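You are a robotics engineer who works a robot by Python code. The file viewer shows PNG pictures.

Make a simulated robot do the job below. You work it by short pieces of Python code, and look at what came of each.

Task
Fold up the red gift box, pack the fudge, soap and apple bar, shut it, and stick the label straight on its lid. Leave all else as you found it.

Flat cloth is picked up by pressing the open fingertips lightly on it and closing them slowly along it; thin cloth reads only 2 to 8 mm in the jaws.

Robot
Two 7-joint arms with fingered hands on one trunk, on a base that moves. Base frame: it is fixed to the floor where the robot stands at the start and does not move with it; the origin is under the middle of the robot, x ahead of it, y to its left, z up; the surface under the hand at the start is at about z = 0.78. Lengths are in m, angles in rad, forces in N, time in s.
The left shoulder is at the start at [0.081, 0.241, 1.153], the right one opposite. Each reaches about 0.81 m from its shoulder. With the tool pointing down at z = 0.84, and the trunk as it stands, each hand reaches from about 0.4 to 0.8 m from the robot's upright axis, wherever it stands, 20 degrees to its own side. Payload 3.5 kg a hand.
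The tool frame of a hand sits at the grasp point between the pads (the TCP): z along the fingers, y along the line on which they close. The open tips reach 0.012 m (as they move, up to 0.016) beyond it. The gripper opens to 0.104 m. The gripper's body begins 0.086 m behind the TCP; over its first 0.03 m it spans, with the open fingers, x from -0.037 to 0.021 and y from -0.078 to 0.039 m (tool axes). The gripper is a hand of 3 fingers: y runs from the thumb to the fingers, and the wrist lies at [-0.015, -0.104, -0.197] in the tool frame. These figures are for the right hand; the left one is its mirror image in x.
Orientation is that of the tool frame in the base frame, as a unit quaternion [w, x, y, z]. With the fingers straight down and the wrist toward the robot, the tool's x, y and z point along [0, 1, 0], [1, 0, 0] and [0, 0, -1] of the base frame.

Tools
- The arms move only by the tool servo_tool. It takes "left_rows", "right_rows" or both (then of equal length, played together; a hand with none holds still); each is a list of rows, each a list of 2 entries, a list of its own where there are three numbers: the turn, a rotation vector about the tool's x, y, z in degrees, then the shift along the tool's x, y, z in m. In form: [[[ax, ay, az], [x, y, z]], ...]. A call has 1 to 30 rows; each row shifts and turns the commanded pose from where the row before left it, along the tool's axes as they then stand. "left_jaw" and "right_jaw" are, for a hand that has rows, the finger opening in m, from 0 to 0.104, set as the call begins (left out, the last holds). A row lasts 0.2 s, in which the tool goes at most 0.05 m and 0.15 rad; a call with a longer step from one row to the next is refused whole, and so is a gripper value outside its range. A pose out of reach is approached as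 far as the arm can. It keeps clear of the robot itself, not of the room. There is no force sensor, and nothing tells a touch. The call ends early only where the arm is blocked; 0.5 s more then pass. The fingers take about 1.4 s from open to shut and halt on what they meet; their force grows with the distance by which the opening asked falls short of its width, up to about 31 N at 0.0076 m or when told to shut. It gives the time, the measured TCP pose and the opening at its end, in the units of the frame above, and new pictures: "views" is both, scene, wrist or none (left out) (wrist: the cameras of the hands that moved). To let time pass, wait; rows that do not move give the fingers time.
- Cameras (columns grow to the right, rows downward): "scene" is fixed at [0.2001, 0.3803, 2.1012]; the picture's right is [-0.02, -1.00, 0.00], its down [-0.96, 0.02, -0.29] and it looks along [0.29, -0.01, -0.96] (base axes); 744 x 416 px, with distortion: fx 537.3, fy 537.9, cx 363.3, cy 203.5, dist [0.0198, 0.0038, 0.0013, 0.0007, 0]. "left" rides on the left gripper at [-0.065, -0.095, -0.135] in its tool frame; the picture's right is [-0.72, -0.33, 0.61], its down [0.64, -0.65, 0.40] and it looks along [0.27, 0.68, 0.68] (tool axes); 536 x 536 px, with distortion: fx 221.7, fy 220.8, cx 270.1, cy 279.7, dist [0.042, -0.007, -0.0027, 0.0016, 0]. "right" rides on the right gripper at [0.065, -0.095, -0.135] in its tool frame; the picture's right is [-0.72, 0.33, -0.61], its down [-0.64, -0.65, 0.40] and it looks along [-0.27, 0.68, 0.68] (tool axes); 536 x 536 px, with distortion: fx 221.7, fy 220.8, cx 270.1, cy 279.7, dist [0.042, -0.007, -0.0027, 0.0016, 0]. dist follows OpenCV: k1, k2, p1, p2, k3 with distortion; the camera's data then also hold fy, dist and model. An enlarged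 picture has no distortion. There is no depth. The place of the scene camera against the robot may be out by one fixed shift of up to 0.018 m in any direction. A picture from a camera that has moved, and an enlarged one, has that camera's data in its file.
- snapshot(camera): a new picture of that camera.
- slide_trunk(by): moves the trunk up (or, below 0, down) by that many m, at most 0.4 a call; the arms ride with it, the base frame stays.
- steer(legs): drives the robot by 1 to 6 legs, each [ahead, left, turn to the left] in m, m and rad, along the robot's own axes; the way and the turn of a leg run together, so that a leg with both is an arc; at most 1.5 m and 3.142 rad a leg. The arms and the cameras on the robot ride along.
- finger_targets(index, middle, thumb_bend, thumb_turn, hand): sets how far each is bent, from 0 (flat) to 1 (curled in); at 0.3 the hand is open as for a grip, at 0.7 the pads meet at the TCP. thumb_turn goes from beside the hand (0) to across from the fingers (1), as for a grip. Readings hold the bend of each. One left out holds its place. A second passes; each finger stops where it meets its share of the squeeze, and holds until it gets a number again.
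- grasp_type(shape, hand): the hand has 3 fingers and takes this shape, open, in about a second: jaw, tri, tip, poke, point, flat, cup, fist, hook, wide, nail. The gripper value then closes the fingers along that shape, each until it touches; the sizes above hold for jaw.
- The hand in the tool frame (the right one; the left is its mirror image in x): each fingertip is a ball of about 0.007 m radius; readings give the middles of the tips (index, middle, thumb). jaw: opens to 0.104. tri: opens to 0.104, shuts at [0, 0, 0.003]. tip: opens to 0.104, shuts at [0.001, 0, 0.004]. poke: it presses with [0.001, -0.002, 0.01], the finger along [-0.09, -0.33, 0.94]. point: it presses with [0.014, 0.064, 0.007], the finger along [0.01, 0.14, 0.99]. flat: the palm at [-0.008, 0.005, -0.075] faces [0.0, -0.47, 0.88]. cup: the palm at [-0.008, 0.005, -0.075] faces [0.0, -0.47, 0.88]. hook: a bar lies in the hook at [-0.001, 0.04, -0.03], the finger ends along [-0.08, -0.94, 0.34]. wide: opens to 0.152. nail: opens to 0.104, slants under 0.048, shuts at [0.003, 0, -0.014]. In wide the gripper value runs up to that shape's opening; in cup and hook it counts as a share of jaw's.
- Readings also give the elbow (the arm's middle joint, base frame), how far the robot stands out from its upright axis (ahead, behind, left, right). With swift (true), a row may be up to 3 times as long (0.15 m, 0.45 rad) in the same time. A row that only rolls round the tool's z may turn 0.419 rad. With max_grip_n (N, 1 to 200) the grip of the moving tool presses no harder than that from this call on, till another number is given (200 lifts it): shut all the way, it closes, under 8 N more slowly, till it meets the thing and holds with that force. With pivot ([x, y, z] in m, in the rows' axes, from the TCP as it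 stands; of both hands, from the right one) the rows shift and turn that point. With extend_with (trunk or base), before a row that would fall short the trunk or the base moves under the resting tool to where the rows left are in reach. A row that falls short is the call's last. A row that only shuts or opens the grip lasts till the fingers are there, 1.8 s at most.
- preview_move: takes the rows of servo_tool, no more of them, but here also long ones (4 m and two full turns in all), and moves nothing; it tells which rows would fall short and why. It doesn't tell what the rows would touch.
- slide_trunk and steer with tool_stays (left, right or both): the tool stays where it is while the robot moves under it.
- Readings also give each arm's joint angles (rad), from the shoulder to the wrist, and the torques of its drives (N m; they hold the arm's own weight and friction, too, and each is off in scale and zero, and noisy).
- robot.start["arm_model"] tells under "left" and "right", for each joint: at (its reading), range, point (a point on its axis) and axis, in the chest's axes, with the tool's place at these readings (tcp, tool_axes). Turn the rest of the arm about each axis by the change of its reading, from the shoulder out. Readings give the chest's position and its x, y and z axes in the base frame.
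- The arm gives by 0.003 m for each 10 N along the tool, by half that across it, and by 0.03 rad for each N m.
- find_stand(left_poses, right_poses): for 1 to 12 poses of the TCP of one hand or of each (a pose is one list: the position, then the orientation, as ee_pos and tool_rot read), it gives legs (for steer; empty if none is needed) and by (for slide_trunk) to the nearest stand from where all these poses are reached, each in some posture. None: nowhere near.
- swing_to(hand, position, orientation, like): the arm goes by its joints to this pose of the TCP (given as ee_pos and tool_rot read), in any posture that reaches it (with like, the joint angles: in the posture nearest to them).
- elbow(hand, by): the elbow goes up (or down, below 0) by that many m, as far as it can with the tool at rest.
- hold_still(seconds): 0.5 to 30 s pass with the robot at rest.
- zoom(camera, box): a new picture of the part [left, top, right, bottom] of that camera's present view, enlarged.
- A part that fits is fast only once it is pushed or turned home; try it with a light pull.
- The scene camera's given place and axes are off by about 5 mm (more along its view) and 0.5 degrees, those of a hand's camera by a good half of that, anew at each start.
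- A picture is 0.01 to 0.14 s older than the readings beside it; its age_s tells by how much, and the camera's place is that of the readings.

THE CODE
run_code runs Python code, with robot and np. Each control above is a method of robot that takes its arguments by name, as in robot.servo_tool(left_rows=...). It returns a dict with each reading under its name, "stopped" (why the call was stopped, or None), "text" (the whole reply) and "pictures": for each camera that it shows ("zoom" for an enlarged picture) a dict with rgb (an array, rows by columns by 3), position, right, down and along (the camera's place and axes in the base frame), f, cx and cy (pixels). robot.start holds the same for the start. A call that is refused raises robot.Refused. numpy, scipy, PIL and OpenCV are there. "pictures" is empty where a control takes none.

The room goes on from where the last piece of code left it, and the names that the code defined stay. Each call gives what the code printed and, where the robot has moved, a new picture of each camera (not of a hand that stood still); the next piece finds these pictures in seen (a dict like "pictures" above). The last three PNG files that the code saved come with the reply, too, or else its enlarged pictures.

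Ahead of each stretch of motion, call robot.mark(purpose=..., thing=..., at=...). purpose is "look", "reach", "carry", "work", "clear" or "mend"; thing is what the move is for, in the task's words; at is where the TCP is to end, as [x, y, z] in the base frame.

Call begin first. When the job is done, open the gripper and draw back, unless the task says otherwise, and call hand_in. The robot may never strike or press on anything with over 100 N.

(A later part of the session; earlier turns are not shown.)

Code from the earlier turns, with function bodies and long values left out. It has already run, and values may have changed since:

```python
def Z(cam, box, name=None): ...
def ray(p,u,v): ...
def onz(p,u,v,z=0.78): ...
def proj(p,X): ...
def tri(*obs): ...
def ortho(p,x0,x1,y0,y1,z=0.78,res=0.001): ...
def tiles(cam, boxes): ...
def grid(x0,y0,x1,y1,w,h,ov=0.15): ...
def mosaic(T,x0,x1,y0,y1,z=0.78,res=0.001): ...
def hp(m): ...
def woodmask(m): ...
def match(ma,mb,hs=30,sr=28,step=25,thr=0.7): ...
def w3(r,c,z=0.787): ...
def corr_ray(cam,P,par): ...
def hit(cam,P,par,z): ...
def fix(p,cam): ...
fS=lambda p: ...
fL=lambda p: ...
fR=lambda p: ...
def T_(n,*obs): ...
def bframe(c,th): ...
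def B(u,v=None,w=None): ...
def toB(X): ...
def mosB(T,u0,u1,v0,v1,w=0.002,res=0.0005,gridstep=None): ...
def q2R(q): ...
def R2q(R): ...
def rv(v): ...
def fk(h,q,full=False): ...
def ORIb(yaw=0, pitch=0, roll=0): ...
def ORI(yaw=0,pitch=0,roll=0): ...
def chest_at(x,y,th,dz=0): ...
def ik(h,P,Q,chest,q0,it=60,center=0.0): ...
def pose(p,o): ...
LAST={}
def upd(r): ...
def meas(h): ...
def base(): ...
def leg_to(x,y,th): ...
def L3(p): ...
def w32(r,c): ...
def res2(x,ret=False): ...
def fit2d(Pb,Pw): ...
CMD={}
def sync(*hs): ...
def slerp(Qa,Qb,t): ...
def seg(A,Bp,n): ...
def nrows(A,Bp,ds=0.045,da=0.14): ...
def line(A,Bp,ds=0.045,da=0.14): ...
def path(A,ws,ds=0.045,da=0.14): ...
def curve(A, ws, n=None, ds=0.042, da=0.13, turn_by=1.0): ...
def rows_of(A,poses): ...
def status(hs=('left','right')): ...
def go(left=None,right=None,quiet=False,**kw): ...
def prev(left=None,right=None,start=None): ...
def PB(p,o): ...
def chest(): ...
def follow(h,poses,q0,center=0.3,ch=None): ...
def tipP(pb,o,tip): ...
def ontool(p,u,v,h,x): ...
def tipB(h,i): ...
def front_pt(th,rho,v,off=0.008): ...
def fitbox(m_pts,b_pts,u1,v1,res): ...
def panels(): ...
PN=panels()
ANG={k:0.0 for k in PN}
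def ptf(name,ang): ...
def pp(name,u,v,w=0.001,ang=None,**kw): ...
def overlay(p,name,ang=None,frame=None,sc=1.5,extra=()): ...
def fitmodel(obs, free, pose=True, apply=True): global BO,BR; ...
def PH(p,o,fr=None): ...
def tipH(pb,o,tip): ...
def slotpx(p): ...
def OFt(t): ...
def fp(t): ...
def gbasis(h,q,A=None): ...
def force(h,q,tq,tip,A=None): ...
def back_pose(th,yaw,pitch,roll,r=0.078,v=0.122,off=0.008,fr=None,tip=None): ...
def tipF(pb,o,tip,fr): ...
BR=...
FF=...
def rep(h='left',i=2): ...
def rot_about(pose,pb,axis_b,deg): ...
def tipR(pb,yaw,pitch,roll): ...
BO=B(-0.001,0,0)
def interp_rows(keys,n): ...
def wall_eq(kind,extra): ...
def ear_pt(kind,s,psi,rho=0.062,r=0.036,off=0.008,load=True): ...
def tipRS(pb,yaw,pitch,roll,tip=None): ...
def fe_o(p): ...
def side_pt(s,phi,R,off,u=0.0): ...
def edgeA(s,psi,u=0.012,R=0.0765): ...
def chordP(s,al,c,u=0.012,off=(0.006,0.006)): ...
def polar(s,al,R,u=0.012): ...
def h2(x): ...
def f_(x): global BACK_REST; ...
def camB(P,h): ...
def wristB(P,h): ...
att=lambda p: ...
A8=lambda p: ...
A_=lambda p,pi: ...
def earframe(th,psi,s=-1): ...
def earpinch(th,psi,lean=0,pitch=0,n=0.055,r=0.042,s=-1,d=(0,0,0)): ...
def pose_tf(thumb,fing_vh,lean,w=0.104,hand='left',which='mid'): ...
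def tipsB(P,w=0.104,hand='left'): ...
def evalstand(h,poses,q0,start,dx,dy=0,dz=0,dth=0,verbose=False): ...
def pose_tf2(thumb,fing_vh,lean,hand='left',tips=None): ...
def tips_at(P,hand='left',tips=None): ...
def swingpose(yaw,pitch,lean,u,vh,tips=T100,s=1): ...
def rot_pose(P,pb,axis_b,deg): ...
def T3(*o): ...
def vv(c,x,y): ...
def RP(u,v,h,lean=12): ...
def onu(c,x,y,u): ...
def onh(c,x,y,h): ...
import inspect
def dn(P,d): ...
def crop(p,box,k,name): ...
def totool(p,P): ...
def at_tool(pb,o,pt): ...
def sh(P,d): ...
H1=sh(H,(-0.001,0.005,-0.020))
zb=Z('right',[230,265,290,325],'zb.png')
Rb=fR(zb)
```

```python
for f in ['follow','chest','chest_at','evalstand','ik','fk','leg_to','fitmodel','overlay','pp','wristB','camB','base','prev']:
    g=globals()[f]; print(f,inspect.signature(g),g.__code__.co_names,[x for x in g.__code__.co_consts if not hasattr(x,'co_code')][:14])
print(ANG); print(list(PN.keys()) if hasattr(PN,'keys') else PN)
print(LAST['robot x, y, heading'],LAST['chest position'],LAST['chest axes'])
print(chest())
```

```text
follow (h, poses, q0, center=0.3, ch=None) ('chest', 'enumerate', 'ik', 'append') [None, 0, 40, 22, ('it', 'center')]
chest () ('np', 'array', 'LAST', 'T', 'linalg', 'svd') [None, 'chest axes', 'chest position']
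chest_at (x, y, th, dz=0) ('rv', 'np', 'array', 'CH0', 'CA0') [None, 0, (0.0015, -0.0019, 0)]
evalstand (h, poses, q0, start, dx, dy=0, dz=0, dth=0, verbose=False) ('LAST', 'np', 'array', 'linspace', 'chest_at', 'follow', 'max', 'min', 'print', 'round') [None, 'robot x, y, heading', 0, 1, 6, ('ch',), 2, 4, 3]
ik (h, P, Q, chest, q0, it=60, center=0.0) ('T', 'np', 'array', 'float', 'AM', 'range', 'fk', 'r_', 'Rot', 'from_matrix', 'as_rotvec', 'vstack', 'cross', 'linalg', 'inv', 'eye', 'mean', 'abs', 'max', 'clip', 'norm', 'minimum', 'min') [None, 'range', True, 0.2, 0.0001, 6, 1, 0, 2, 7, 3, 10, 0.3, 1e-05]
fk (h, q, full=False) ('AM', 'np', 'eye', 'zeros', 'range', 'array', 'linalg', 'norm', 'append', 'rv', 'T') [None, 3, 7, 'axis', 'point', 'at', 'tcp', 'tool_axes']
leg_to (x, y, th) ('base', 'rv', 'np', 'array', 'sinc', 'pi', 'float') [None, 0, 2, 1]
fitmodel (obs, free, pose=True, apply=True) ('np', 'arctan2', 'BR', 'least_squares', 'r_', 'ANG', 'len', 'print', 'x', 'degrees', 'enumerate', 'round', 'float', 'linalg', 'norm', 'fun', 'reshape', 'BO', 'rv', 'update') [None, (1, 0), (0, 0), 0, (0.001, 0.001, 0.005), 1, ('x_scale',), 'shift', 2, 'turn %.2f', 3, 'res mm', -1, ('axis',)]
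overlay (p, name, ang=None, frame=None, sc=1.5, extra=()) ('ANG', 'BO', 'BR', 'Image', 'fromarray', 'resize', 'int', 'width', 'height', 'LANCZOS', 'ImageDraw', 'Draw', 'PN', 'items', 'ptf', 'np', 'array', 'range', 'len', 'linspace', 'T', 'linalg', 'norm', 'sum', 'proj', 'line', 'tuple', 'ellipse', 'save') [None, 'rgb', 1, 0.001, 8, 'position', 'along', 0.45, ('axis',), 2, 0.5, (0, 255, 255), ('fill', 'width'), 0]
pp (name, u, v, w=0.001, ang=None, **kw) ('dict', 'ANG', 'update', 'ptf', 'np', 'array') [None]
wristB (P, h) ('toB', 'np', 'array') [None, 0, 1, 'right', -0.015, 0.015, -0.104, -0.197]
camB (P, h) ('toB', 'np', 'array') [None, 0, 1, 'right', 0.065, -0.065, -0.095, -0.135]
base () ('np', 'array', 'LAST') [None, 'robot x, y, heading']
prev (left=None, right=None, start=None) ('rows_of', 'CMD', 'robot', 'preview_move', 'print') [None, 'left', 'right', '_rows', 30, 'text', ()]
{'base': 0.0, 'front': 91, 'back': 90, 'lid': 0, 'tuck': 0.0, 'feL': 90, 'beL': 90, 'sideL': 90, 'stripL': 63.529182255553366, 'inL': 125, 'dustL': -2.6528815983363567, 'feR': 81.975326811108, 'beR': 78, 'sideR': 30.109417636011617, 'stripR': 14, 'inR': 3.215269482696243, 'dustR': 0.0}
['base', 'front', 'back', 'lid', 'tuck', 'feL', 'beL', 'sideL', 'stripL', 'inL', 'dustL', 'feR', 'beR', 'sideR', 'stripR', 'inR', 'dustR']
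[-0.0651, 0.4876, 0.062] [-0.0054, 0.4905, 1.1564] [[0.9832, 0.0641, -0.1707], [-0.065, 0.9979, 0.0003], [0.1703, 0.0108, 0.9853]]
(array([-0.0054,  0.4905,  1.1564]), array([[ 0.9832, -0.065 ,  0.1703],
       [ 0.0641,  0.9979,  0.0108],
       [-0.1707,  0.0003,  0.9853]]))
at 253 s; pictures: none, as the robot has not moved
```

```python
LS=0.0788; W0=0.1255; HH=0.001; TB=0.00115
FT=np.array([-0.0025,0.059,0.0035]); TT=np.array([0,-0.012,0.003])   # finger pair and thumb, tool frame (right)
def flap_tip(side,rho,d,off=0.0085,strip=0.6):
    # centre of a fingertip touching the outer face; (w,h). side, rho in deg; d from the inner crease
    s=np.radians(side); a1=s+np.radians(rho*strip*0.6); a=s+np.radians(rho)
    p=np.array([W0,HH])+LS*np.array([np.cos(s),np.sin(s)])+0.007*np.array([np.cos(a1),np.sin(a1)])
    return p+d*np.array([np.cos(a),np.sin(a)])+off*np.array([np.sin(a),-np.cos(a)])
def Rpose(wh,pitch,u=0.0,yaw=90):
    return at_tool((u,-wh[0],wh[1]),(yaw,pitch,0),FT)
plan=[(30,18,0.046,0.022,38),(40,24,0.046,0.014,42),(52,30,0.046,0.011,46),(64,35,0.045,0.009,50),(77,38,0.043,0.0085,54),(90,42,0.040,0.0085,56),
      (90,60,0.038,0.0085,48),(90,78,0.041,0.0085,39),(90,95,0.046,0.0085,30),(90,113,0.052,0.0085,21),(90,130,0.057,0.0085,14)]
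PS=[]
for s,rho,d,off,pt in plan:
    wh=flap_tip(s,rho,d,off); P=Rpose(wh,pt); PS.append(P)
    th=toB(P[0]+P[1]@TT)
    print(s,rho,'finger',np.round(wh,3),'thumb',np.round(th,4),'wrist',np.round(wristB(P,'right'),3),'cam',np.round(camB(P,'right'),3))
q0=LAST['right_joint angles']
bx,by,bth=base()
for dv in (0,-0.1,-0.15,-0.2):
    d=BR@np.array([0,dv,0]); ch=chest_at(bx+d[0],by+d[1],bth)
    appr=path(PB((-0.03,-0.05+dv,0.17),(90,30,0)),[Rpose((0.30,0.14),38),Rpose((0.27,0.07),38),PS[0]])
    out=follow('right',appr+PS,q0,ch=ch)
    print(dv); 
    for o in [out[len(appr)-3],out[len(appr)],out[len(appr)+3],out[len(appr)+5],out[-1]]: print('  ',[np.round(x,3) for x in o])
```

```text
30 18 finger [0.247 0.064] thumb [-0.0025 -0.3028  0.0207] wrist [ 0.012 -0.498  0.122] cam [-0.068 -0.453  0.078]
40 24 finger [0.223 0.092] thumb [-0.0025 -0.2763  0.045 ] wrist [ 0.012 -0.479  0.132] cam [-0.068 -0.43   0.092]
52 30 finger [0.195 0.113] thumb [-0.0025 -0.2442  0.0626] wrist [ 0.012 -0.452  0.135] cam [-0.068 -0.401  0.099]
64 35 finger [0.164 0.124] thumb [-0.0025 -0.2095  0.0704] wrist [ 0.012 -0.422  0.129] cam [-0.068 -0.369  0.096]
77 38 finger [0.133 0.127] thumb [-0.0025 -0.1748  0.0702] wrist [ 0.012 -0.391  0.113] cam [-0.068 -0.335  0.084]
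90 42 finger [0.103 0.122] thumb [-0.0025 -0.1433  0.0634] wrist [ 0.012 -0.361  0.099] cam [-0.068 -0.304  0.072]
90 60 finger [0.094 0.113] thumb [-0.0025 -0.1421  0.0602] wrist [ 0.012 -0.352  0.126] cam [-0.068 -0.3    0.091]
90 78 finger [0.084 0.103] thumb [-0.0025 -0.1394  0.0585] wrist [ 0.012 -0.337  0.156] cam [-0.068 -0.291  0.114]
90 95 finger [0.075 0.09 ] thumb [-0.0025 -0.1367  0.055 ] wrist [ 0.012 -0.316  0.182] cam [-0.068 -0.278  0.133]
90 113 finger [0.07  0.073] thumb [-0.0025 -0.1362  0.0476] wrist [ 0.012 -0.294  0.201] cam [-0.068 -0.263  0.147]
90 130 finger [0.071 0.054] thumb [-0.0025 -0.1403  0.0378] wrist [ 0.012 -0.278  0.21 ] cam [-0.068 -0.254  0.152]
0
   [array([ 0.828,  0.709, -0.225,  0.806,  1.969, -1.864, -1.728]), np.float64(0.0), np.float64(0.143), array([[ 0.026,  0.321,  1.153],
       [ 0.03 ,  0.254,  1.153],
       [ 0.075,  0.198,  1.098],
       [ 0.206,  0.073,  0.985],
       [ 0.285,  0.032,  0.957],
       [ 0.467, -0.019,  0.944],
       [ 0.464,  0.034,  0.929]])]
   [array([ 0.76 ,  0.623, -0.213,  0.831,  1.91 , -1.787, -1.769]), np.float64(0.0), np.float64(0.22), array([[0.026, 0.321, 1.153],
       [0.03 , 0.254, 1.153],
       [0.074, 0.204, 1.092],
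       [0.201, 0.093, 0.962],
       [0.281, 0.058, 0.927],
       [0.465, 0.019, 0.903],
       [0.462, 0.072, 0.888]])]
   [array([ 0.635,  0.503, -0.126,  1.138,  2.026, -1.664, -1.551]), np.float64(0.0), np.float64(0.343), array([[0.026, 0.321, 1.153],
       [0.03 , 0.254, 1.153],
       [0.068, 0.212, 1.082],
       [0.183, 0.121, 0.928],
       [0.272, 0.103, 0.905],
       [0.461, 0.096, 0.909],
       [0.458, 0.15 , 0.906]])]
   [array([ 0.599,  0.365, -0.131,  1.16 ,  2.008, -1.591, -1.571]), np.float64(0.0), np.float64(0.416), array([[0.026, 0.321, 1.153],
       [0.03 , 0.254, 1.153],
       [0.067, 0.224, 1.076],
       [0.179, 0.159, 0.907],
       [0.268, 0.151, 0.88 ],
       [0.458, 0.157, 0.88 ],
       [0.455, 0.212, 0.883]])]
   [array([ 0.841,  0.648, -0.72 ,  1.555,  1.651, -1.248, -1.085]), np.float64(0.0), np.float64(0.759), array([[0.026, 0.321, 1.153],
       [0.03 , 0.254, 1.153],
       [0.078, 0.202, 1.096],
       [0.213, 0.098, 0.969],
       [0.3  , 0.132, 0.963],
       [0.453, 0.239, 0.991],
       [0.451, 0.282, 0.956]])]
-0.1
   [array([ 0.666,  0.634, -0.24 ,  1.208,  1.98 , -1.607, -1.515]), np.float64(0.0), np.float64(0.4), array([[ 0.031,  0.221,  1.153],
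       [ 0.035,  0.154,  1.153],
       [ 0.073,  0.102,  1.089],
       [ 0.187, -0.01 ,  0.949],
       [ 0.278, -0.025,  0.932],
       [ 0.467, -0.019,  0.944],
       [ 0.464,  0.034,  0.929]])]
   [array([ 0.636,  0.54 , -0.272,  1.171,  1.907, -1.545, -1.579]), np.float64(0.0), np.float64(0.462), array([[0.031, 0.221, 1.153],
       [0.035, 0.154, 1.153],
       [0.073, 0.11 , 1.083],
       [0.186, 0.015, 0.93 ],
       [0.276, 0.005, 0.905],
       [0.465, 0.019, 0.903],
       [0.462, 0.072, 0.888]])]
   [array([ 0.599,  0.383, -0.241,  1.317,  1.951, -1.445, -1.463]), np.float64(0.0), np.float64(0.563), array([[0.031, 0.221, 1.153],
       [0.035, 0.154, 1.153],
       [0.072, 0.122, 1.076],
       [0.184, 0.057, 0.907],
       [0.276, 0.061, 0.89 ],
       [0.461, 0.096, 0.909],
       [0.458, 0.15 , 0.906]])]
   [array([ 0.591,  0.236, -0.27 ,  1.256,  1.935, -1.383, -1.535]), np.float64(0.0), np.float64(0.624), array([[0.031, 0.221, 1.153],
       [0.035, 0.154, 1.153],
       [0.072, 0.135, 1.072],
       [0.184, 0.1  , 0.895],
       [0.274, 0.112, 0.871],
       [0.458, 0.157, 0.88 ],
       [0.455, 0.212, 0.883]])]
   [array([ 0.934,  0.465, -0.884,  1.539,  1.516, -1.13 , -0.904]), np.float64(0.0), np.float64(0.867), array([[0.031, 0.221, 1.153],
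       [0.035, 0.154, 1.153],
       [0.093, 0.117, 1.094],
       [0.248, 0.051, 0.963],
       [0.326, 0.103, 0.959],
       [0.453, 0.239, 0.991],
       [0.451, 0.282, 0.956]])]
-0.15
   [array([ 0.643,  0.581, -0.285,  1.323,  1.942, -1.498, -1.44 ]), np.float64(0.0), np.float64(0.509), array([[ 0.033,  0.171,  1.153],
       [ 0.037,  0.104,  1.153],
       [ 0.075,  0.057,  1.085],
       [ 0.188, -0.046,  0.937],
       [ 0.281, -0.049,  0.923],
       [ 0.467, -0.019,  0.944],
       [ 0.464,  0.034,  0.929]])]
   [array([ 0.623,  0.484, -0.327,  1.262,  1.87 , -1.441, -1.512]), np.float64(0.0), np.float64(0.566), array([[ 0.033,  0.171,  1.153],
       [ 0.037,  0.104,  1.153],
       [ 0.075,  0.064,  1.081],
       [ 0.188, -0.019,  0.92 ],
       [ 0.279, -0.017,  0.898],
       [ 0.465,  0.019,  0.903],
       [ 0.462,  0.072,  0.888]])]
   [array([ 0.608,  0.318, -0.317,  1.353,  1.905, -1.343, -1.435]), np.float64(0.0), np.float64(0.664), array([[0.033, 0.171, 1.153],
       [0.037, 0.104, 1.153],
       [0.075, 0.078, 1.075],
       [0.189, 0.027, 0.902],
       [0.281, 0.042, 0.887],
       [0.461, 0.096, 0.909],
       [0.458, 0.15 , 0.906]])]
   [array([ 0.609,  0.165, -0.346,  1.252,  1.899, -1.288, -1.534]), np.float64(0.0), np.float64(0.567), array([[0.033, 0.171, 1.153],
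       [0.037, 0.104, 1.153],
       [0.076, 0.091, 1.072],
       [0.191, 0.073, 0.893],
       [0.279, 0.095, 0.87 ],
       [0.458, 0.157, 0.88 ],
       [0.455, 0.212, 0.883]])]
   [array([ 0.983,  0.357, -0.959,  1.484,  1.457, -1.077, -0.832]), np.float64(0.0), np.float64(0.758), array([[0.033, 0.171, 1.153],
       [0.037, 0.104, 1.153],
       [0.101, 0.076, 1.094],
       [0.264, 0.035, 0.964],
       [0.338, 0.093, 0.96 ],
       [0.453, 0.239, 0.991],
       [0.451, 0.282, 0.956]])]
-0.2
   [array([ 0.644,  0.523, -0.35 ,  1.4  ,  1.894, -1.395, -1.375]), np.float64(0.0), np.float64(0.612), array([[ 0.036,  0.121,  1.153],
       [ 0.04 ,  0.054,  1.153],
       [ 0.078,  0.011,  1.083],
       [ 0.194, -0.079,  0.928],
       [ 0.286, -0.07 ,  0.917],
       [ 0.467, -0.019,  0.944],
       [ 0.464,  0.034,  0.929]])]
   [array([ 0.628,  0.422, -0.397,  1.316,  1.825, -1.342, -1.455]), np.float64(0.0), np.float64(0.665), array([[ 0.036,  0.121,  1.153],
       [ 0.04 ,  0.054,  1.153],
       [ 0.079,  0.019,  1.079],
       [ 0.194, -0.05 ,  0.913],
       [ 0.284, -0.037,  0.893],
       [ 0.465,  0.019,  0.903],
       [ 0.462,  0.072,  0.888]])]
   [array([ 0.63 ,  0.249, -0.4  ,  1.356,  1.859, -1.246, -1.416]), np.float64(0.0), np.float64(0.65), array([[0.036, 0.121, 1.153],
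       [0.04 , 0.054, 1.153],
       [0.08 , 0.034, 1.074],
       [0.198, 0.   , 0.9  ],
       [0.287, 0.025, 0.885],
       [0.461, 0.096, 0.909],
       [0.458, 0.15 , 0.906]])]
   [array([ 0.639,  0.088, -0.421,  1.213,  1.868, -1.2  , -1.544]), np.float64(0.0), np.float64(0.489), array([[0.036, 0.121, 1.153],
       [0.04 , 0.054, 1.153],
       [0.081, 0.049, 1.072],
       [0.2  , 0.049, 0.895],
       [0.285, 0.079, 0.871],
       [0.458, 0.157, 0.88 ],
       [0.455, 0.212, 0.883]])]
   [array([ 1.03 ,  0.237, -1.026,  1.398,  1.41 , -1.028, -0.779]), np.float64(0.0), np.float64(0.638), array([[0.036, 0.121, 1.153],
       [0.04 , 0.054, 1.153],
       [0.108, 0.037, 1.095],
       [0.279, 0.022, 0.969],
       [0.347, 0.085, 0.963],
       [0.453, 0.239, 0.991],
       [0.451, 0.282, 0.956]])]
at 253 s; pictures: none, as the robot has not moved
```

```python
PL=CMD['left']; PL=(PL[0].copy(),PL[1].copy())
Lup=PB((-0.015,0.150,0.115),(-90,0,0))
lp=[sh(PL,(0,0,0.005)),sh(PL,(0,0,0.008)),sh(PL,(0,0,0.014))]
lp+=curve(lp[-1],[sh(PL,(0,0,0.075)),Lup],n=5)
Rh=PB((-0.02,-0.16,0.165),(90,34,0))
rp=curve(CMD['right'],[sh(CMD['right'],(0,-0.04,0.05)),Rh],n=8)
robot.mark(purpose='clear',thing='red gift box: left wall',at=list(map(float,Lup[0])))
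r=go(left=lp,right=rp,left_jaw=0.06,max_grip_n=200)
zs=Z('scene',[190,170,430,340],'zs.png')
zl=Z('left',[150,200,330,400],'zl.png')
```

```text
left B [-0.0161  0.1492  0.1147] err [-0.0011 -0.0008 -0.0003] rot 0.4 grip 0.0599 jaw q [0.925, 0.545, -0.553, 1.735, 1.393, -1.644, -0.792] tq [10.79, 2.35, 3.97, 2.6, 0.42, 0.25, 0.09]
right B [-0.0185 -0.1584  0.1661] err [0.0015 0.0016 0.0011] rot 0.4 grip 0.0553 fingers q [0.955, 0.944, -0.791, 1.665, 2.276, -1.126, -1.248] tq [10.91, 4.25, 5.77, 2.68, 0.74, 0.21, 0.07]
at 255 s; pictures: scene, right, left, zs.png, zl.png
```

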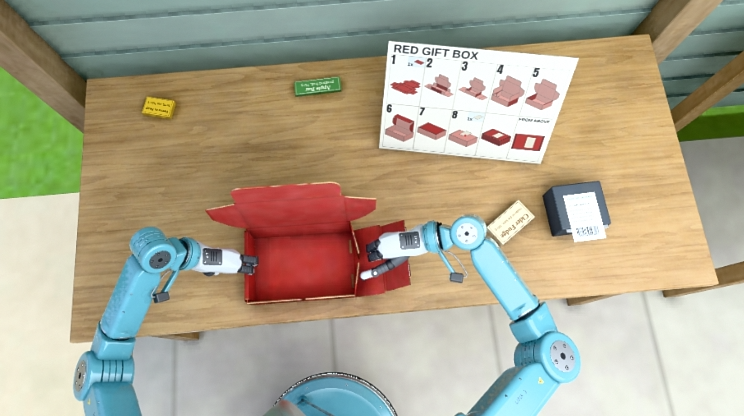

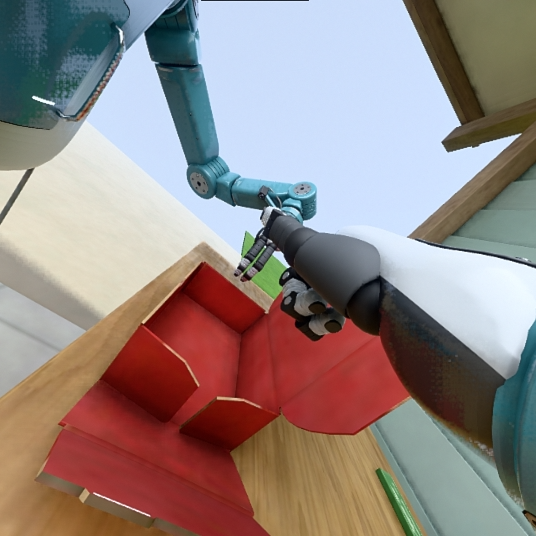

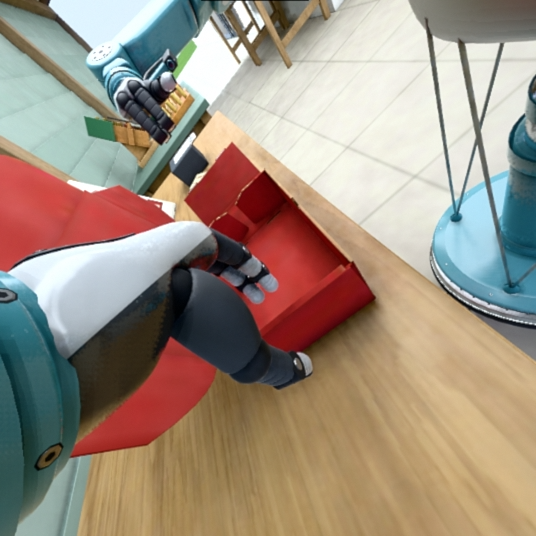

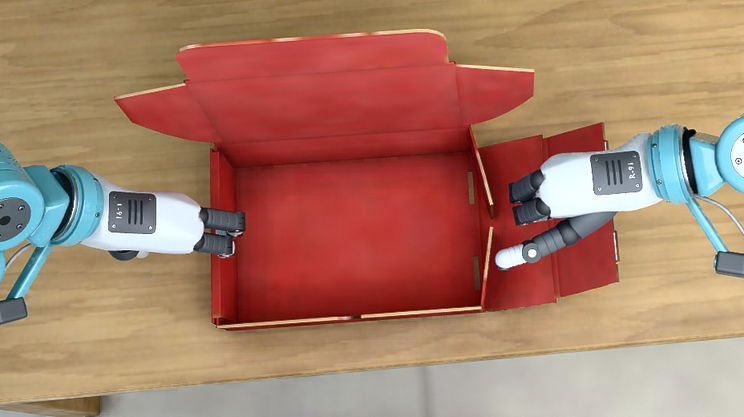

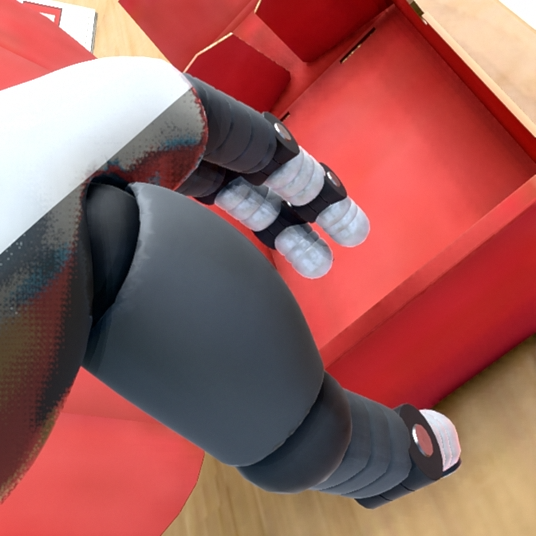

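```python
S_=fS(zs)
zr=Z('right',[20,240,300,536],'zr.png'); R_=fR(zr)
ANG.update(stripL=90,inL=90,front=86,back=86)
obs=[(S_,471,188,'base',0.043,-0.1195,0.001),(S_,477,273,'base',-0.043,-0.1195,0.001),
     (S_,543,135,'sideR',0.0825,-0.2043,0.001),(S_,555,302,'sideR',-0.0825,-0.2043,0.001),
     (S_,604,123,'inR',0.0757,-0.2868,0.001),(S_,619,281,'inR',-0.0757,-0.2868,0.001),
     (S_,211,148,'sideL',0.0825,0.2043,-0.001),(S_,212,323,'sideL',-0.0825,0.2043,-0.001),
     (S_,218,327,'front',-0.1595,0.123,0.0),(S_,482,308,'front',-0.1595,-0.123,0.0),
     (S_,114,97,'dustL',0.288,0.1837,0.001),(S_,534,70,'dustR',0.288,-0.1837,0.001)]
fitmodel(obs,['sideR','inR','front','back'])
print(BO,np.degrees(np.arctan2(BR[1,0],BR[0,0])),ANG)
overlay(S_,'o1.png'); overlay(R_,'o2.png',sc=1.8)
```

```text
shift [-0.0019  0.0015] turn -0.34 {'sideR': 30.5, 'inR': 2.5, 'front': 87.1, 'back': 85.1} res mm [0.3 0.4 1.1 1.  0.6 0.7 1.3 0.8 0.8 0.5 0.8 0.7]
BO [0.4247 0.5181 0.781 ] heading 2.61
[0.4247 0.5181 0.781 ] 2.6107877511210043 {'base': 0.0, 'front': 87.13470603852832, 'back': 85.12518379070967, 'lid': 0, 'tuck': 0.0, 'feL': 90, 'beL': 90, 'sideL': 90, 'stripL': 90, 'inL': 90, 'dustL': -2.6528815983363567, 'feR': 81.975326811108, 'beR': 78, 'sideR': 30.45019963245857, 'stripR': 14, 'inR': 2.4934628906526752, 'dustR': 0.0}
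at 255 s; pictures: zr.png, o1.png, o2.png
```

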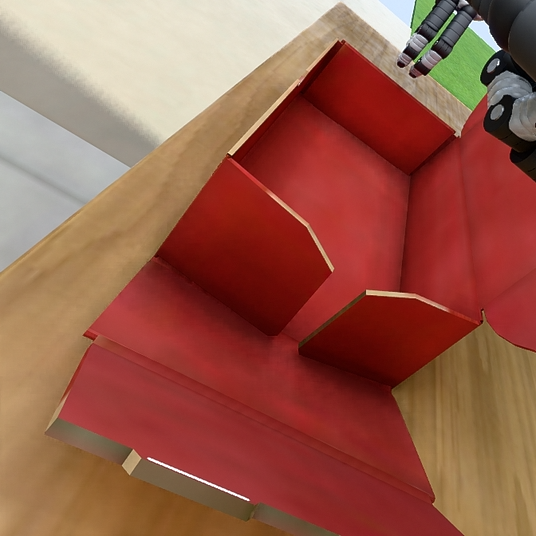

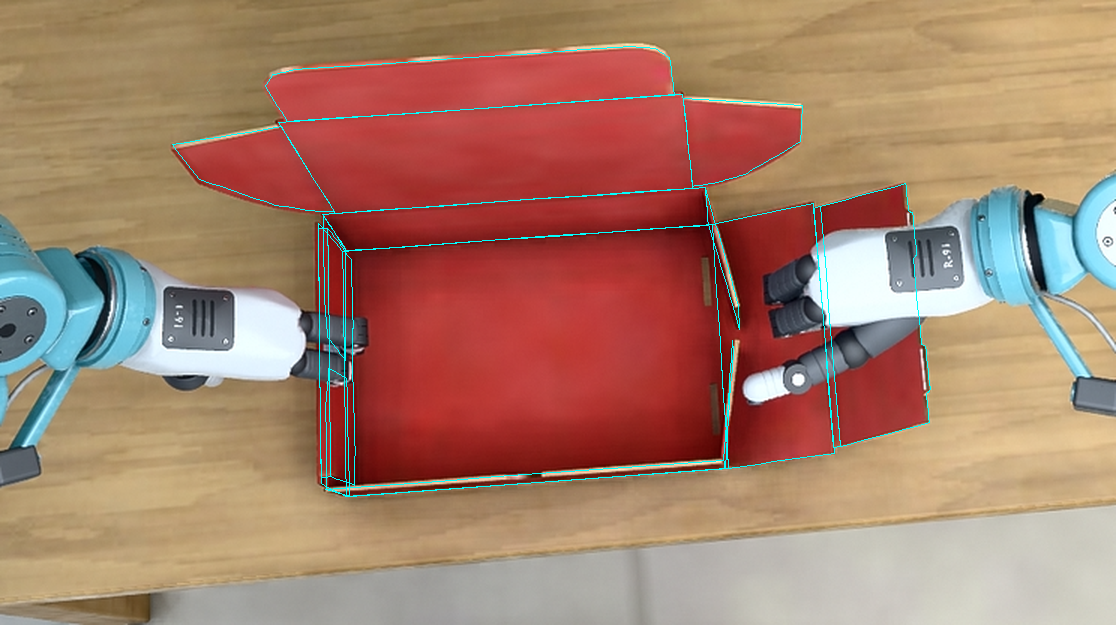

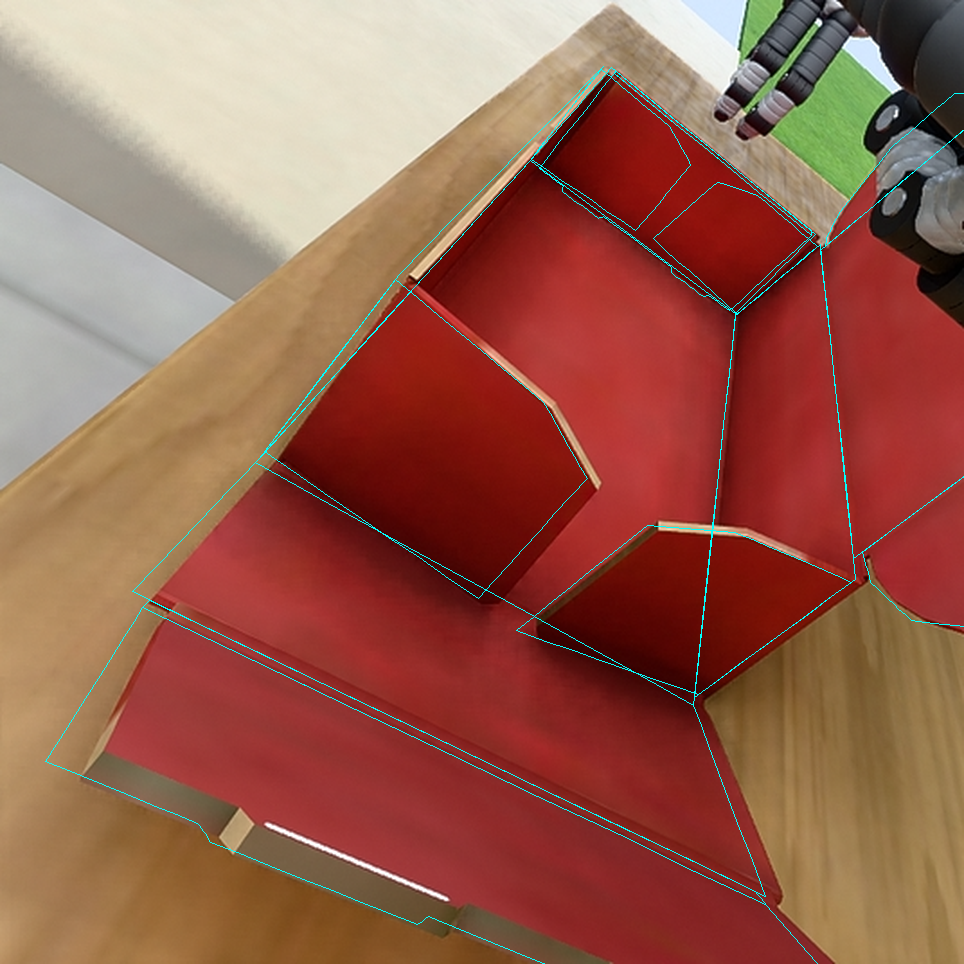

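```python
robot.mark(purpose='reach',thing='red gift box: right side flap',at=list(map(float,Rpose((0.30,0.13),38)[0])))
r=robot.finger_targets(index=0.3,middle=0.3,thumb_bend=0.66,thumb_turn=1.0,hand='right'); upd(r)
bx,by,bth=base(); d=BR@np.array([0,-0.13,0])
leg=leg_to(bx+d[0],by+d[1],bth); print(leg)
r=robot.steer(legs=[leg]); upd(r); sync('left','right')
print(r['stopped'],base(),LAST['right_bend'],LAST['right_fingertips'])
status()
```

```text
[-0.002136214347382486, -0.12998244723139363, 0.0]
None [-0.0611  0.3594  0.064 ] [0.53, 0.3, 0.4, 0.21] [[0.0047, 0.0295, 0.0023], [-0.0104, 0.0588, 0.0044], [0.0779, -0.0055, -0.0287]]
left B [-0.0137  0.0201  0.1136] err [0. 0. 0.] rot 0.0 grip 0.0599 jaw q [0.925, 0.545, -0.553, 1.735, 1.393, -1.644, -0.792] tq [11.09, 1.84, 3.88, 2.54, 0.4, 0.28, 0.05]
right B [-0.0153 -0.288   0.165 ] err [0. 0. 0.] rot 0.0 grip 0.072 fingers q [0.955, 0.944, -0.791, 1.665, 2.274, -1.126, -1.248] tq [10.65, 4.98, 5.82, 2.54, 0.81, 0.2, 0.07]
at 259 s; pictures: scene, right, left
```

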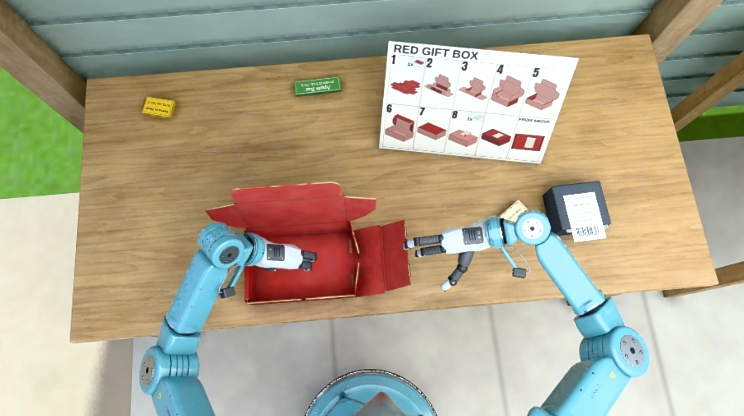

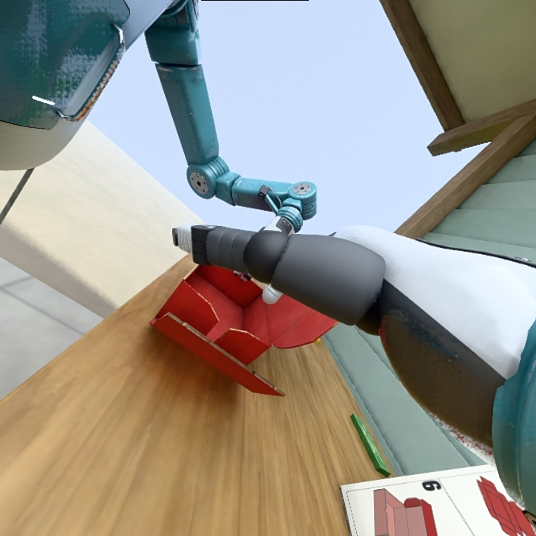

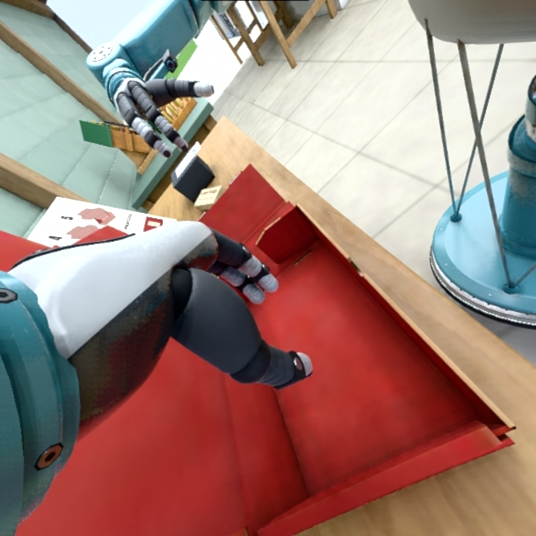

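```python
Lpin=PB((-0.02,0.04,0.002),(-90,0,0))
lp=curve(CMD['left'],[PB((-0.018,0.034,0.06),(-90,0,0)),PB((-0.02,0.04,0.02),(-90,0,0))],n=4)+[PB((-0.02,0.04,0.010),(-90,0,0)),Lpin]
Rh=Rpose((0.282,0.085),38)
rp=curve(CMD['right'],[Rpose((0.278,0.145),37),Rh],n=6)
print(np.round(toB(CMD['right'][0]+CMD['right'][1]@FT),3))
robot.mark(purpose='reach',thing='red gift box: pin the floor, reach under the right flap',at=list(map(float,Rh[0])))
r=go(left=lp,right=rp)
print(FF('left'),LAST['right_bend'],LAST['right_fingertips'],[np.round(tipB('right',i),4) for i in range(3)])
```

```text
[-0.013 -0.237  0.195]
left B [-0.0194  0.0405  0.0138] err [0.0006 0.0005 0.0118] rot 0.5 grip 0.0599 jaw q [0.744, 0.571, -0.576, 1.611, 1.33, -1.473, -1.035] tq [1.02, 3.08, -1.42, -1.28, -1.57, -0.13, -0.24]
right B [-0.0017 -0.3313  0.0533] err [ 0.0008 -0.0006  0.0019] rot 0.3 grip 0.0774 fingers q [0.794, 0.82, -0.766, 1.258, 2.344, -1.288, -1.669] tq [11.11, 5.15, 5.03, 2.97, 0.85, -0.22, 0.05]
[  2.2  -3.3 -24.6] [0.33, 0.3, 0.74, 0.29] [[0.0068, 0.0542, 0.0048], [-0.0104, 0.0588, 0.0044], [0.0665, -0.011, -0.0188]] [array([-0.0088, -0.2856,  0.0827]), array([ 0.0084, -0.2821,  0.0859]), array([-0.0682, -0.3518,  0.0613])]
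at 261 s; pictures: scene, right, left
```

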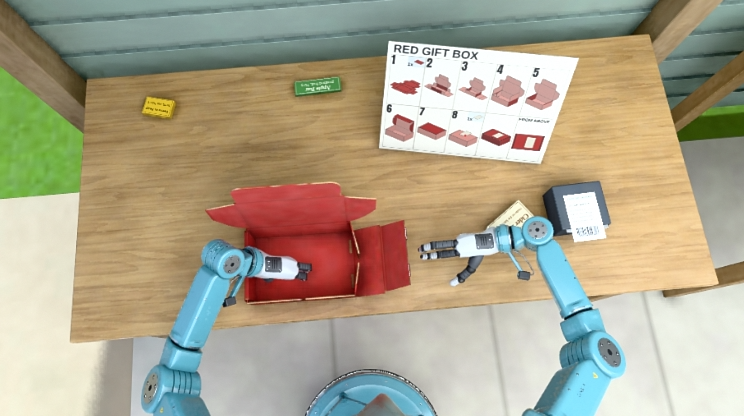

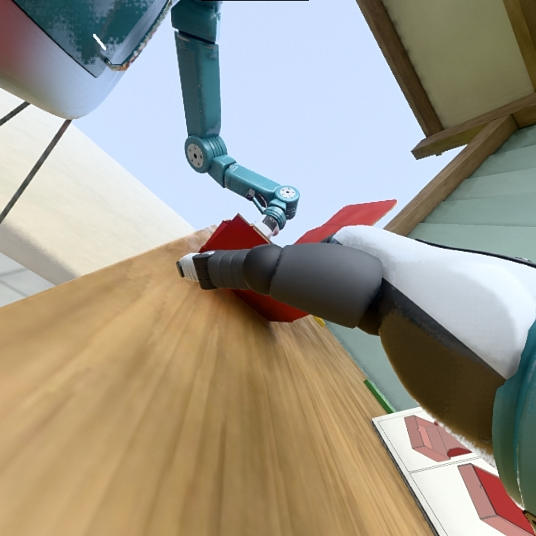

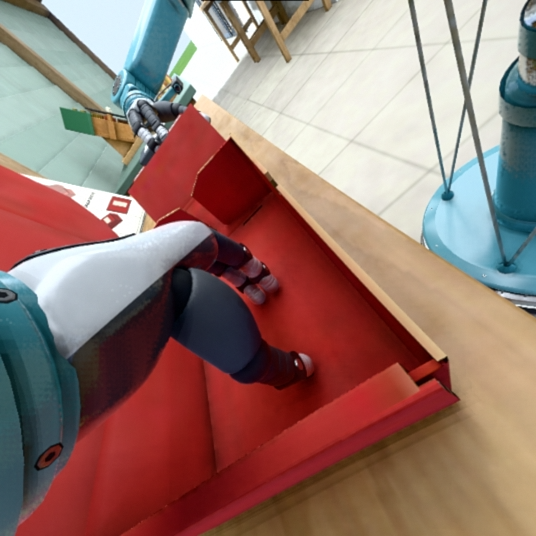

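```python
r=robot.finger_targets(index=0.3,middle=0.3,thumb_bend=0.66,thumb_turn=1.0,hand='right'); upd(r)
print(r['text'][:300]); print(LAST['right_bend'],LAST['right_fingertips'])
```

```text
t: 263.2
left_ee_pos: [0.4034, 0.5578, 0.795]
left_tool_rot: [0.002, 1.0, 0.023, 0.004]
left_grip_width: 0.0617
left_shape: jaw
left_bend: [0.47, 0.47, 0.46, 1.0]
left_fingertips: [[-0.0062, 0.0368, 0.0033], [0.0102, 0.0379, 0.0038], [0.0003, -0.0376, 0.0029]]
left_joint angles: [0.744, 0.571, -0.57
[0.33, 0.3, 0.75, 0.31] [[0.0068, 0.0542, 0.0048], [-0.0104, 0.0588, 0.0044], [0.0662, -0.0126, -0.0166]]
at 263 s; pictures: scene
```

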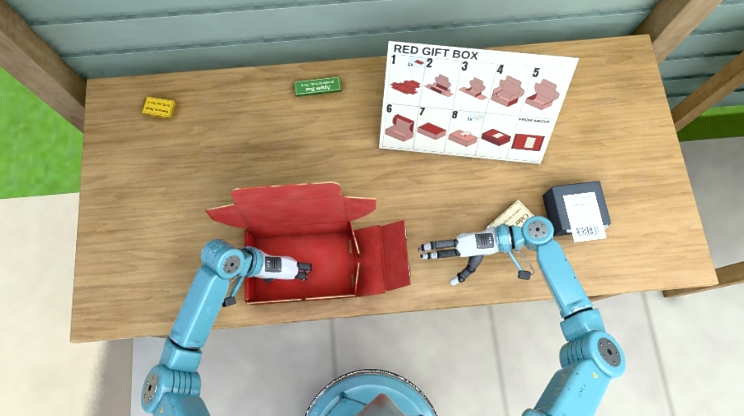

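```python
r=robot.grasp_type(shape='jaw',hand='right'); upd(r)
print(LAST['t'],LAST['right_bend'],LAST['right_fingertips'])
r=robot.finger_targets(thumb_bend=0.64,hand='right'); upd(r)
print(LAST['t'],LAST['right_bend'],LAST['right_fingertips'],[np.round(tipB('right',i),4) for i in range(3)])
```

```text
264.1 [0.32, 0.3, 0.31, 0.94] [[0.0068, 0.0542, 0.0048], [-0.0104, 0.0588, 0.0044], [0.0058, -0.0588, 0.0014]]
265.5 [0.32, 0.3, 0.48, 0.98] [[0.0057, 0.0547, 0.0034], [-0.0104, 0.0588, 0.0044], [0.0064, -0.0168, 0.0029]] [array([-0.009 , -0.2862,  0.0843]), array([ 0.007 , -0.2822,  0.0861]), array([-0.0094, -0.343 ,  0.0409])]
at 265 s; pictures: scene, right, left
```

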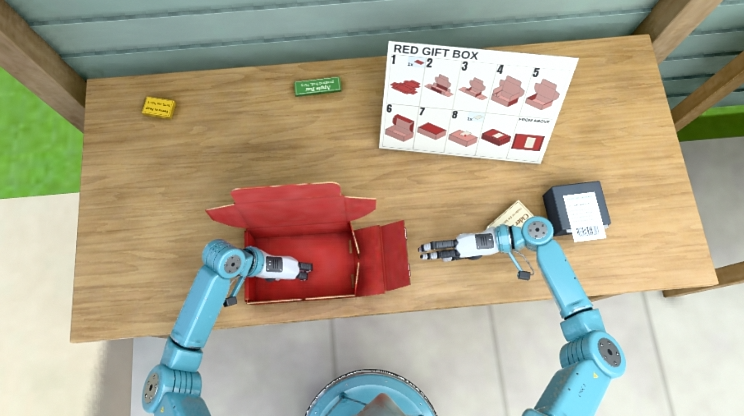

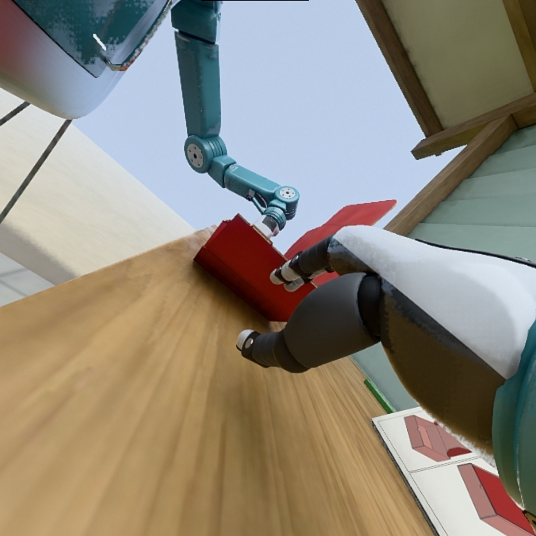

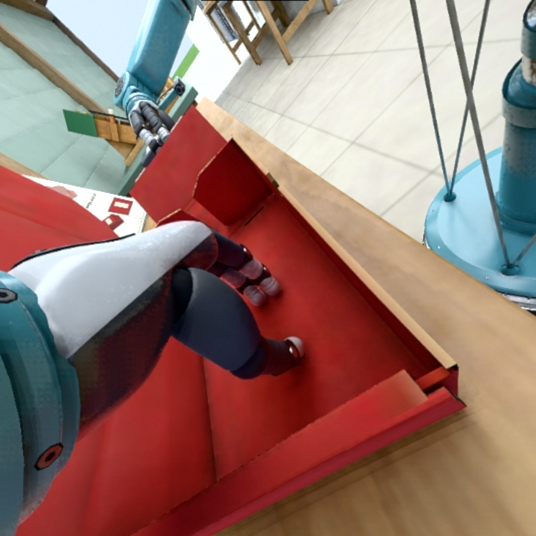

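```python
status(); print(LAST['left_bend'],LAST['left_fingertips'],FF('left'))
zs=Z('scene',[190,170,430,340],'zs.png'); S_=fS(zs); overlay(S_,'o1.png')
zr=Z('right',[170,190,340,360],'zr.png'); overlay(fR(zr),'o2.png',sc=1.5)
```

```text
left B [-0.0197  0.0378  0.013 ] err [ 0.0003 -0.0022  0.011 ] rot 0.7 grip 0.0495 jaw q [0.742, 0.567, -0.576, 1.609, 1.333, -1.468, -1.035] tq [2.59, 5.57, -0.53, -1.53, -2.34, -1.02, -0.23]
right B [-0.0031 -0.3314  0.0535] err [-0.0006 -0.0008  0.0021] rot 0.4 grip 0.0564 fingers q [0.792, 0.82, -0.766, 1.26, 2.344, -1.288, -1.67] tq [10.65, 5.63, 4.96, 3.09, 0.87, -0.17, 0.04]
[0.5, 0.49, 0.52, 1.0] [[-0.0061, 0.0333, 0.0039], [0.0108, 0.0352, 0.0027], [-0.0013, -0.0259, 0.0022]] [  0.9   3.4 -21.3]
at 265 s; pictures: o1.png, zr.png, o2.png
```

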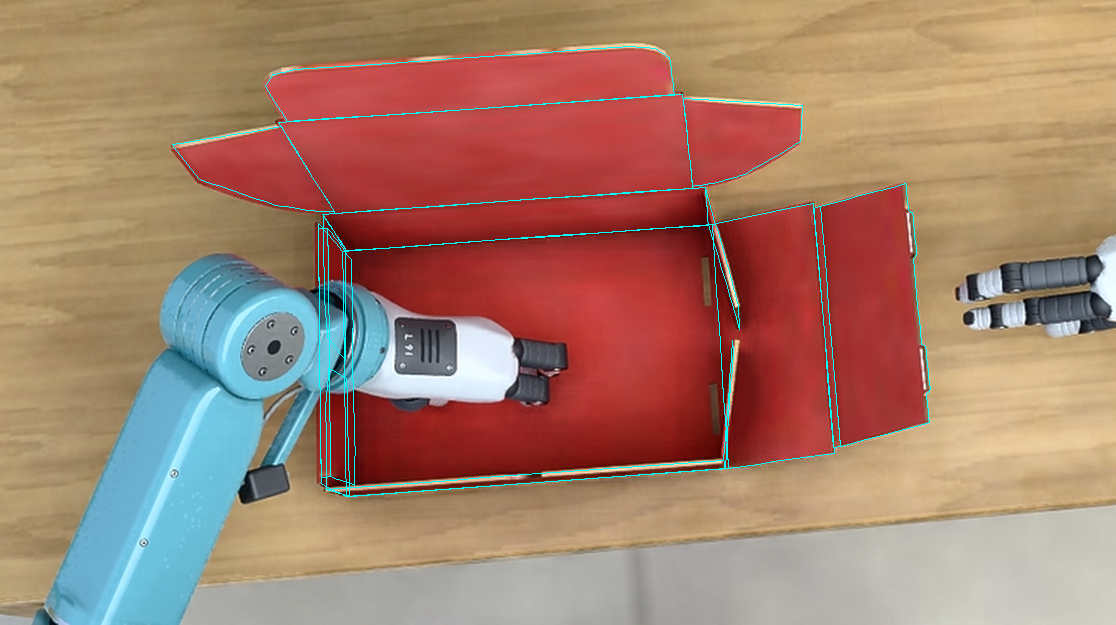

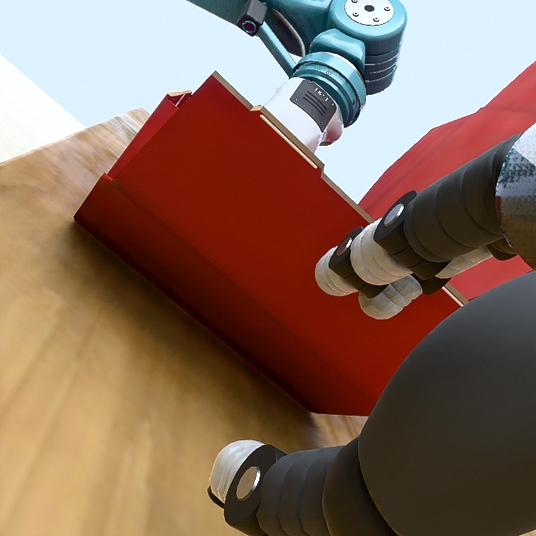

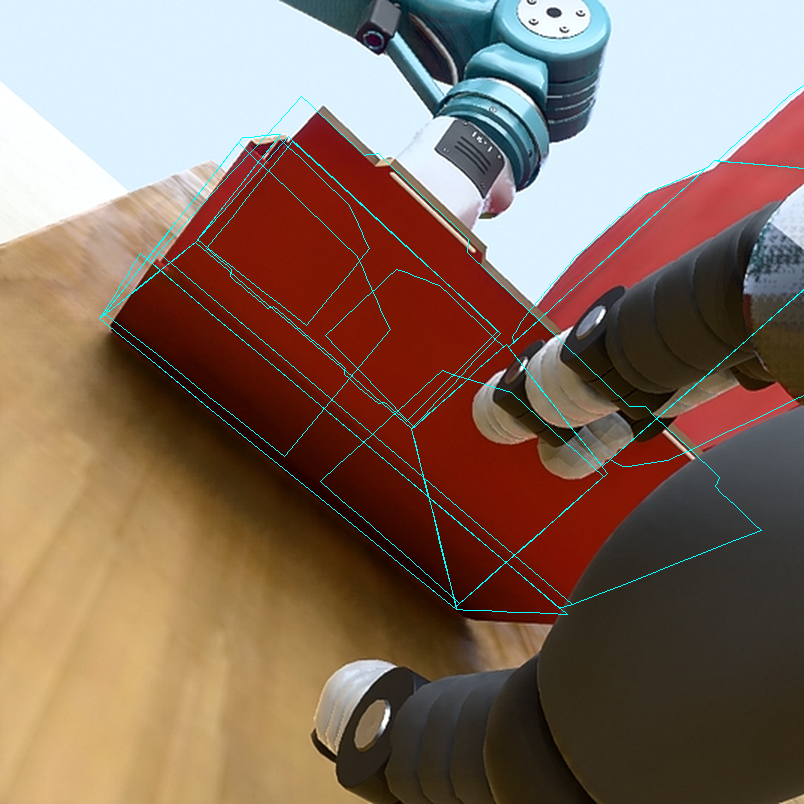

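```python
FT=np.array([-0.0025,0.057,0.004]); TT=np.array(LAST['right_fingertips'][2])
PS=[Rpose(flap_tip(s,rho,d,off),pt,u=0.002) for s,rho,d,off,pt in plan]
rp=curve(CMD['right'],[Rpose((0.256,0.068),38,u=0.002),Rpose((0.238,0.074),39,u=0.002)]+PS[1:4],n=11)
robot.mark(purpose='work',thing='red gift box: fold up the right side wall',at=list(map(float,PS[5][0])))
r=go(right=rp)
print(FF('right',FT),LAST['right_bend'],[np.round(tipB('right',i),4) for i in range(3)],LAST['left_grip_width'])
zs=Z('scene',[290,190,450,320],'zs.png'); zl=Z('left',[130,70,310,250],'zl.png'); zr=Z('right',[140,170,360,390],'zr.png')
```

```text
right B [-0.0003 -0.2051  0.0843] err [ 0.0002 -0.0019  0.0009] rot 0.2 grip 0.0573 fingers q [0.763, 0.611, -0.757, 1.361, 2.365, -1.098, -1.618] tq [10.91, 3.35, 4.29, 4.35, 0.75, -0.04, 0.05]
[ 0.   1.  -0.1] [0.32, 0.3, 0.48, 0.98] [array([-0.0059, -0.1674,  0.1241]), array([ 0.0103, -0.164 ,  0.1266]), array([-0.0067, -0.2137,  0.0696])] 0.0517
at 268 s; pictures: scene, right, zs.png, zl.png, zr.png
```

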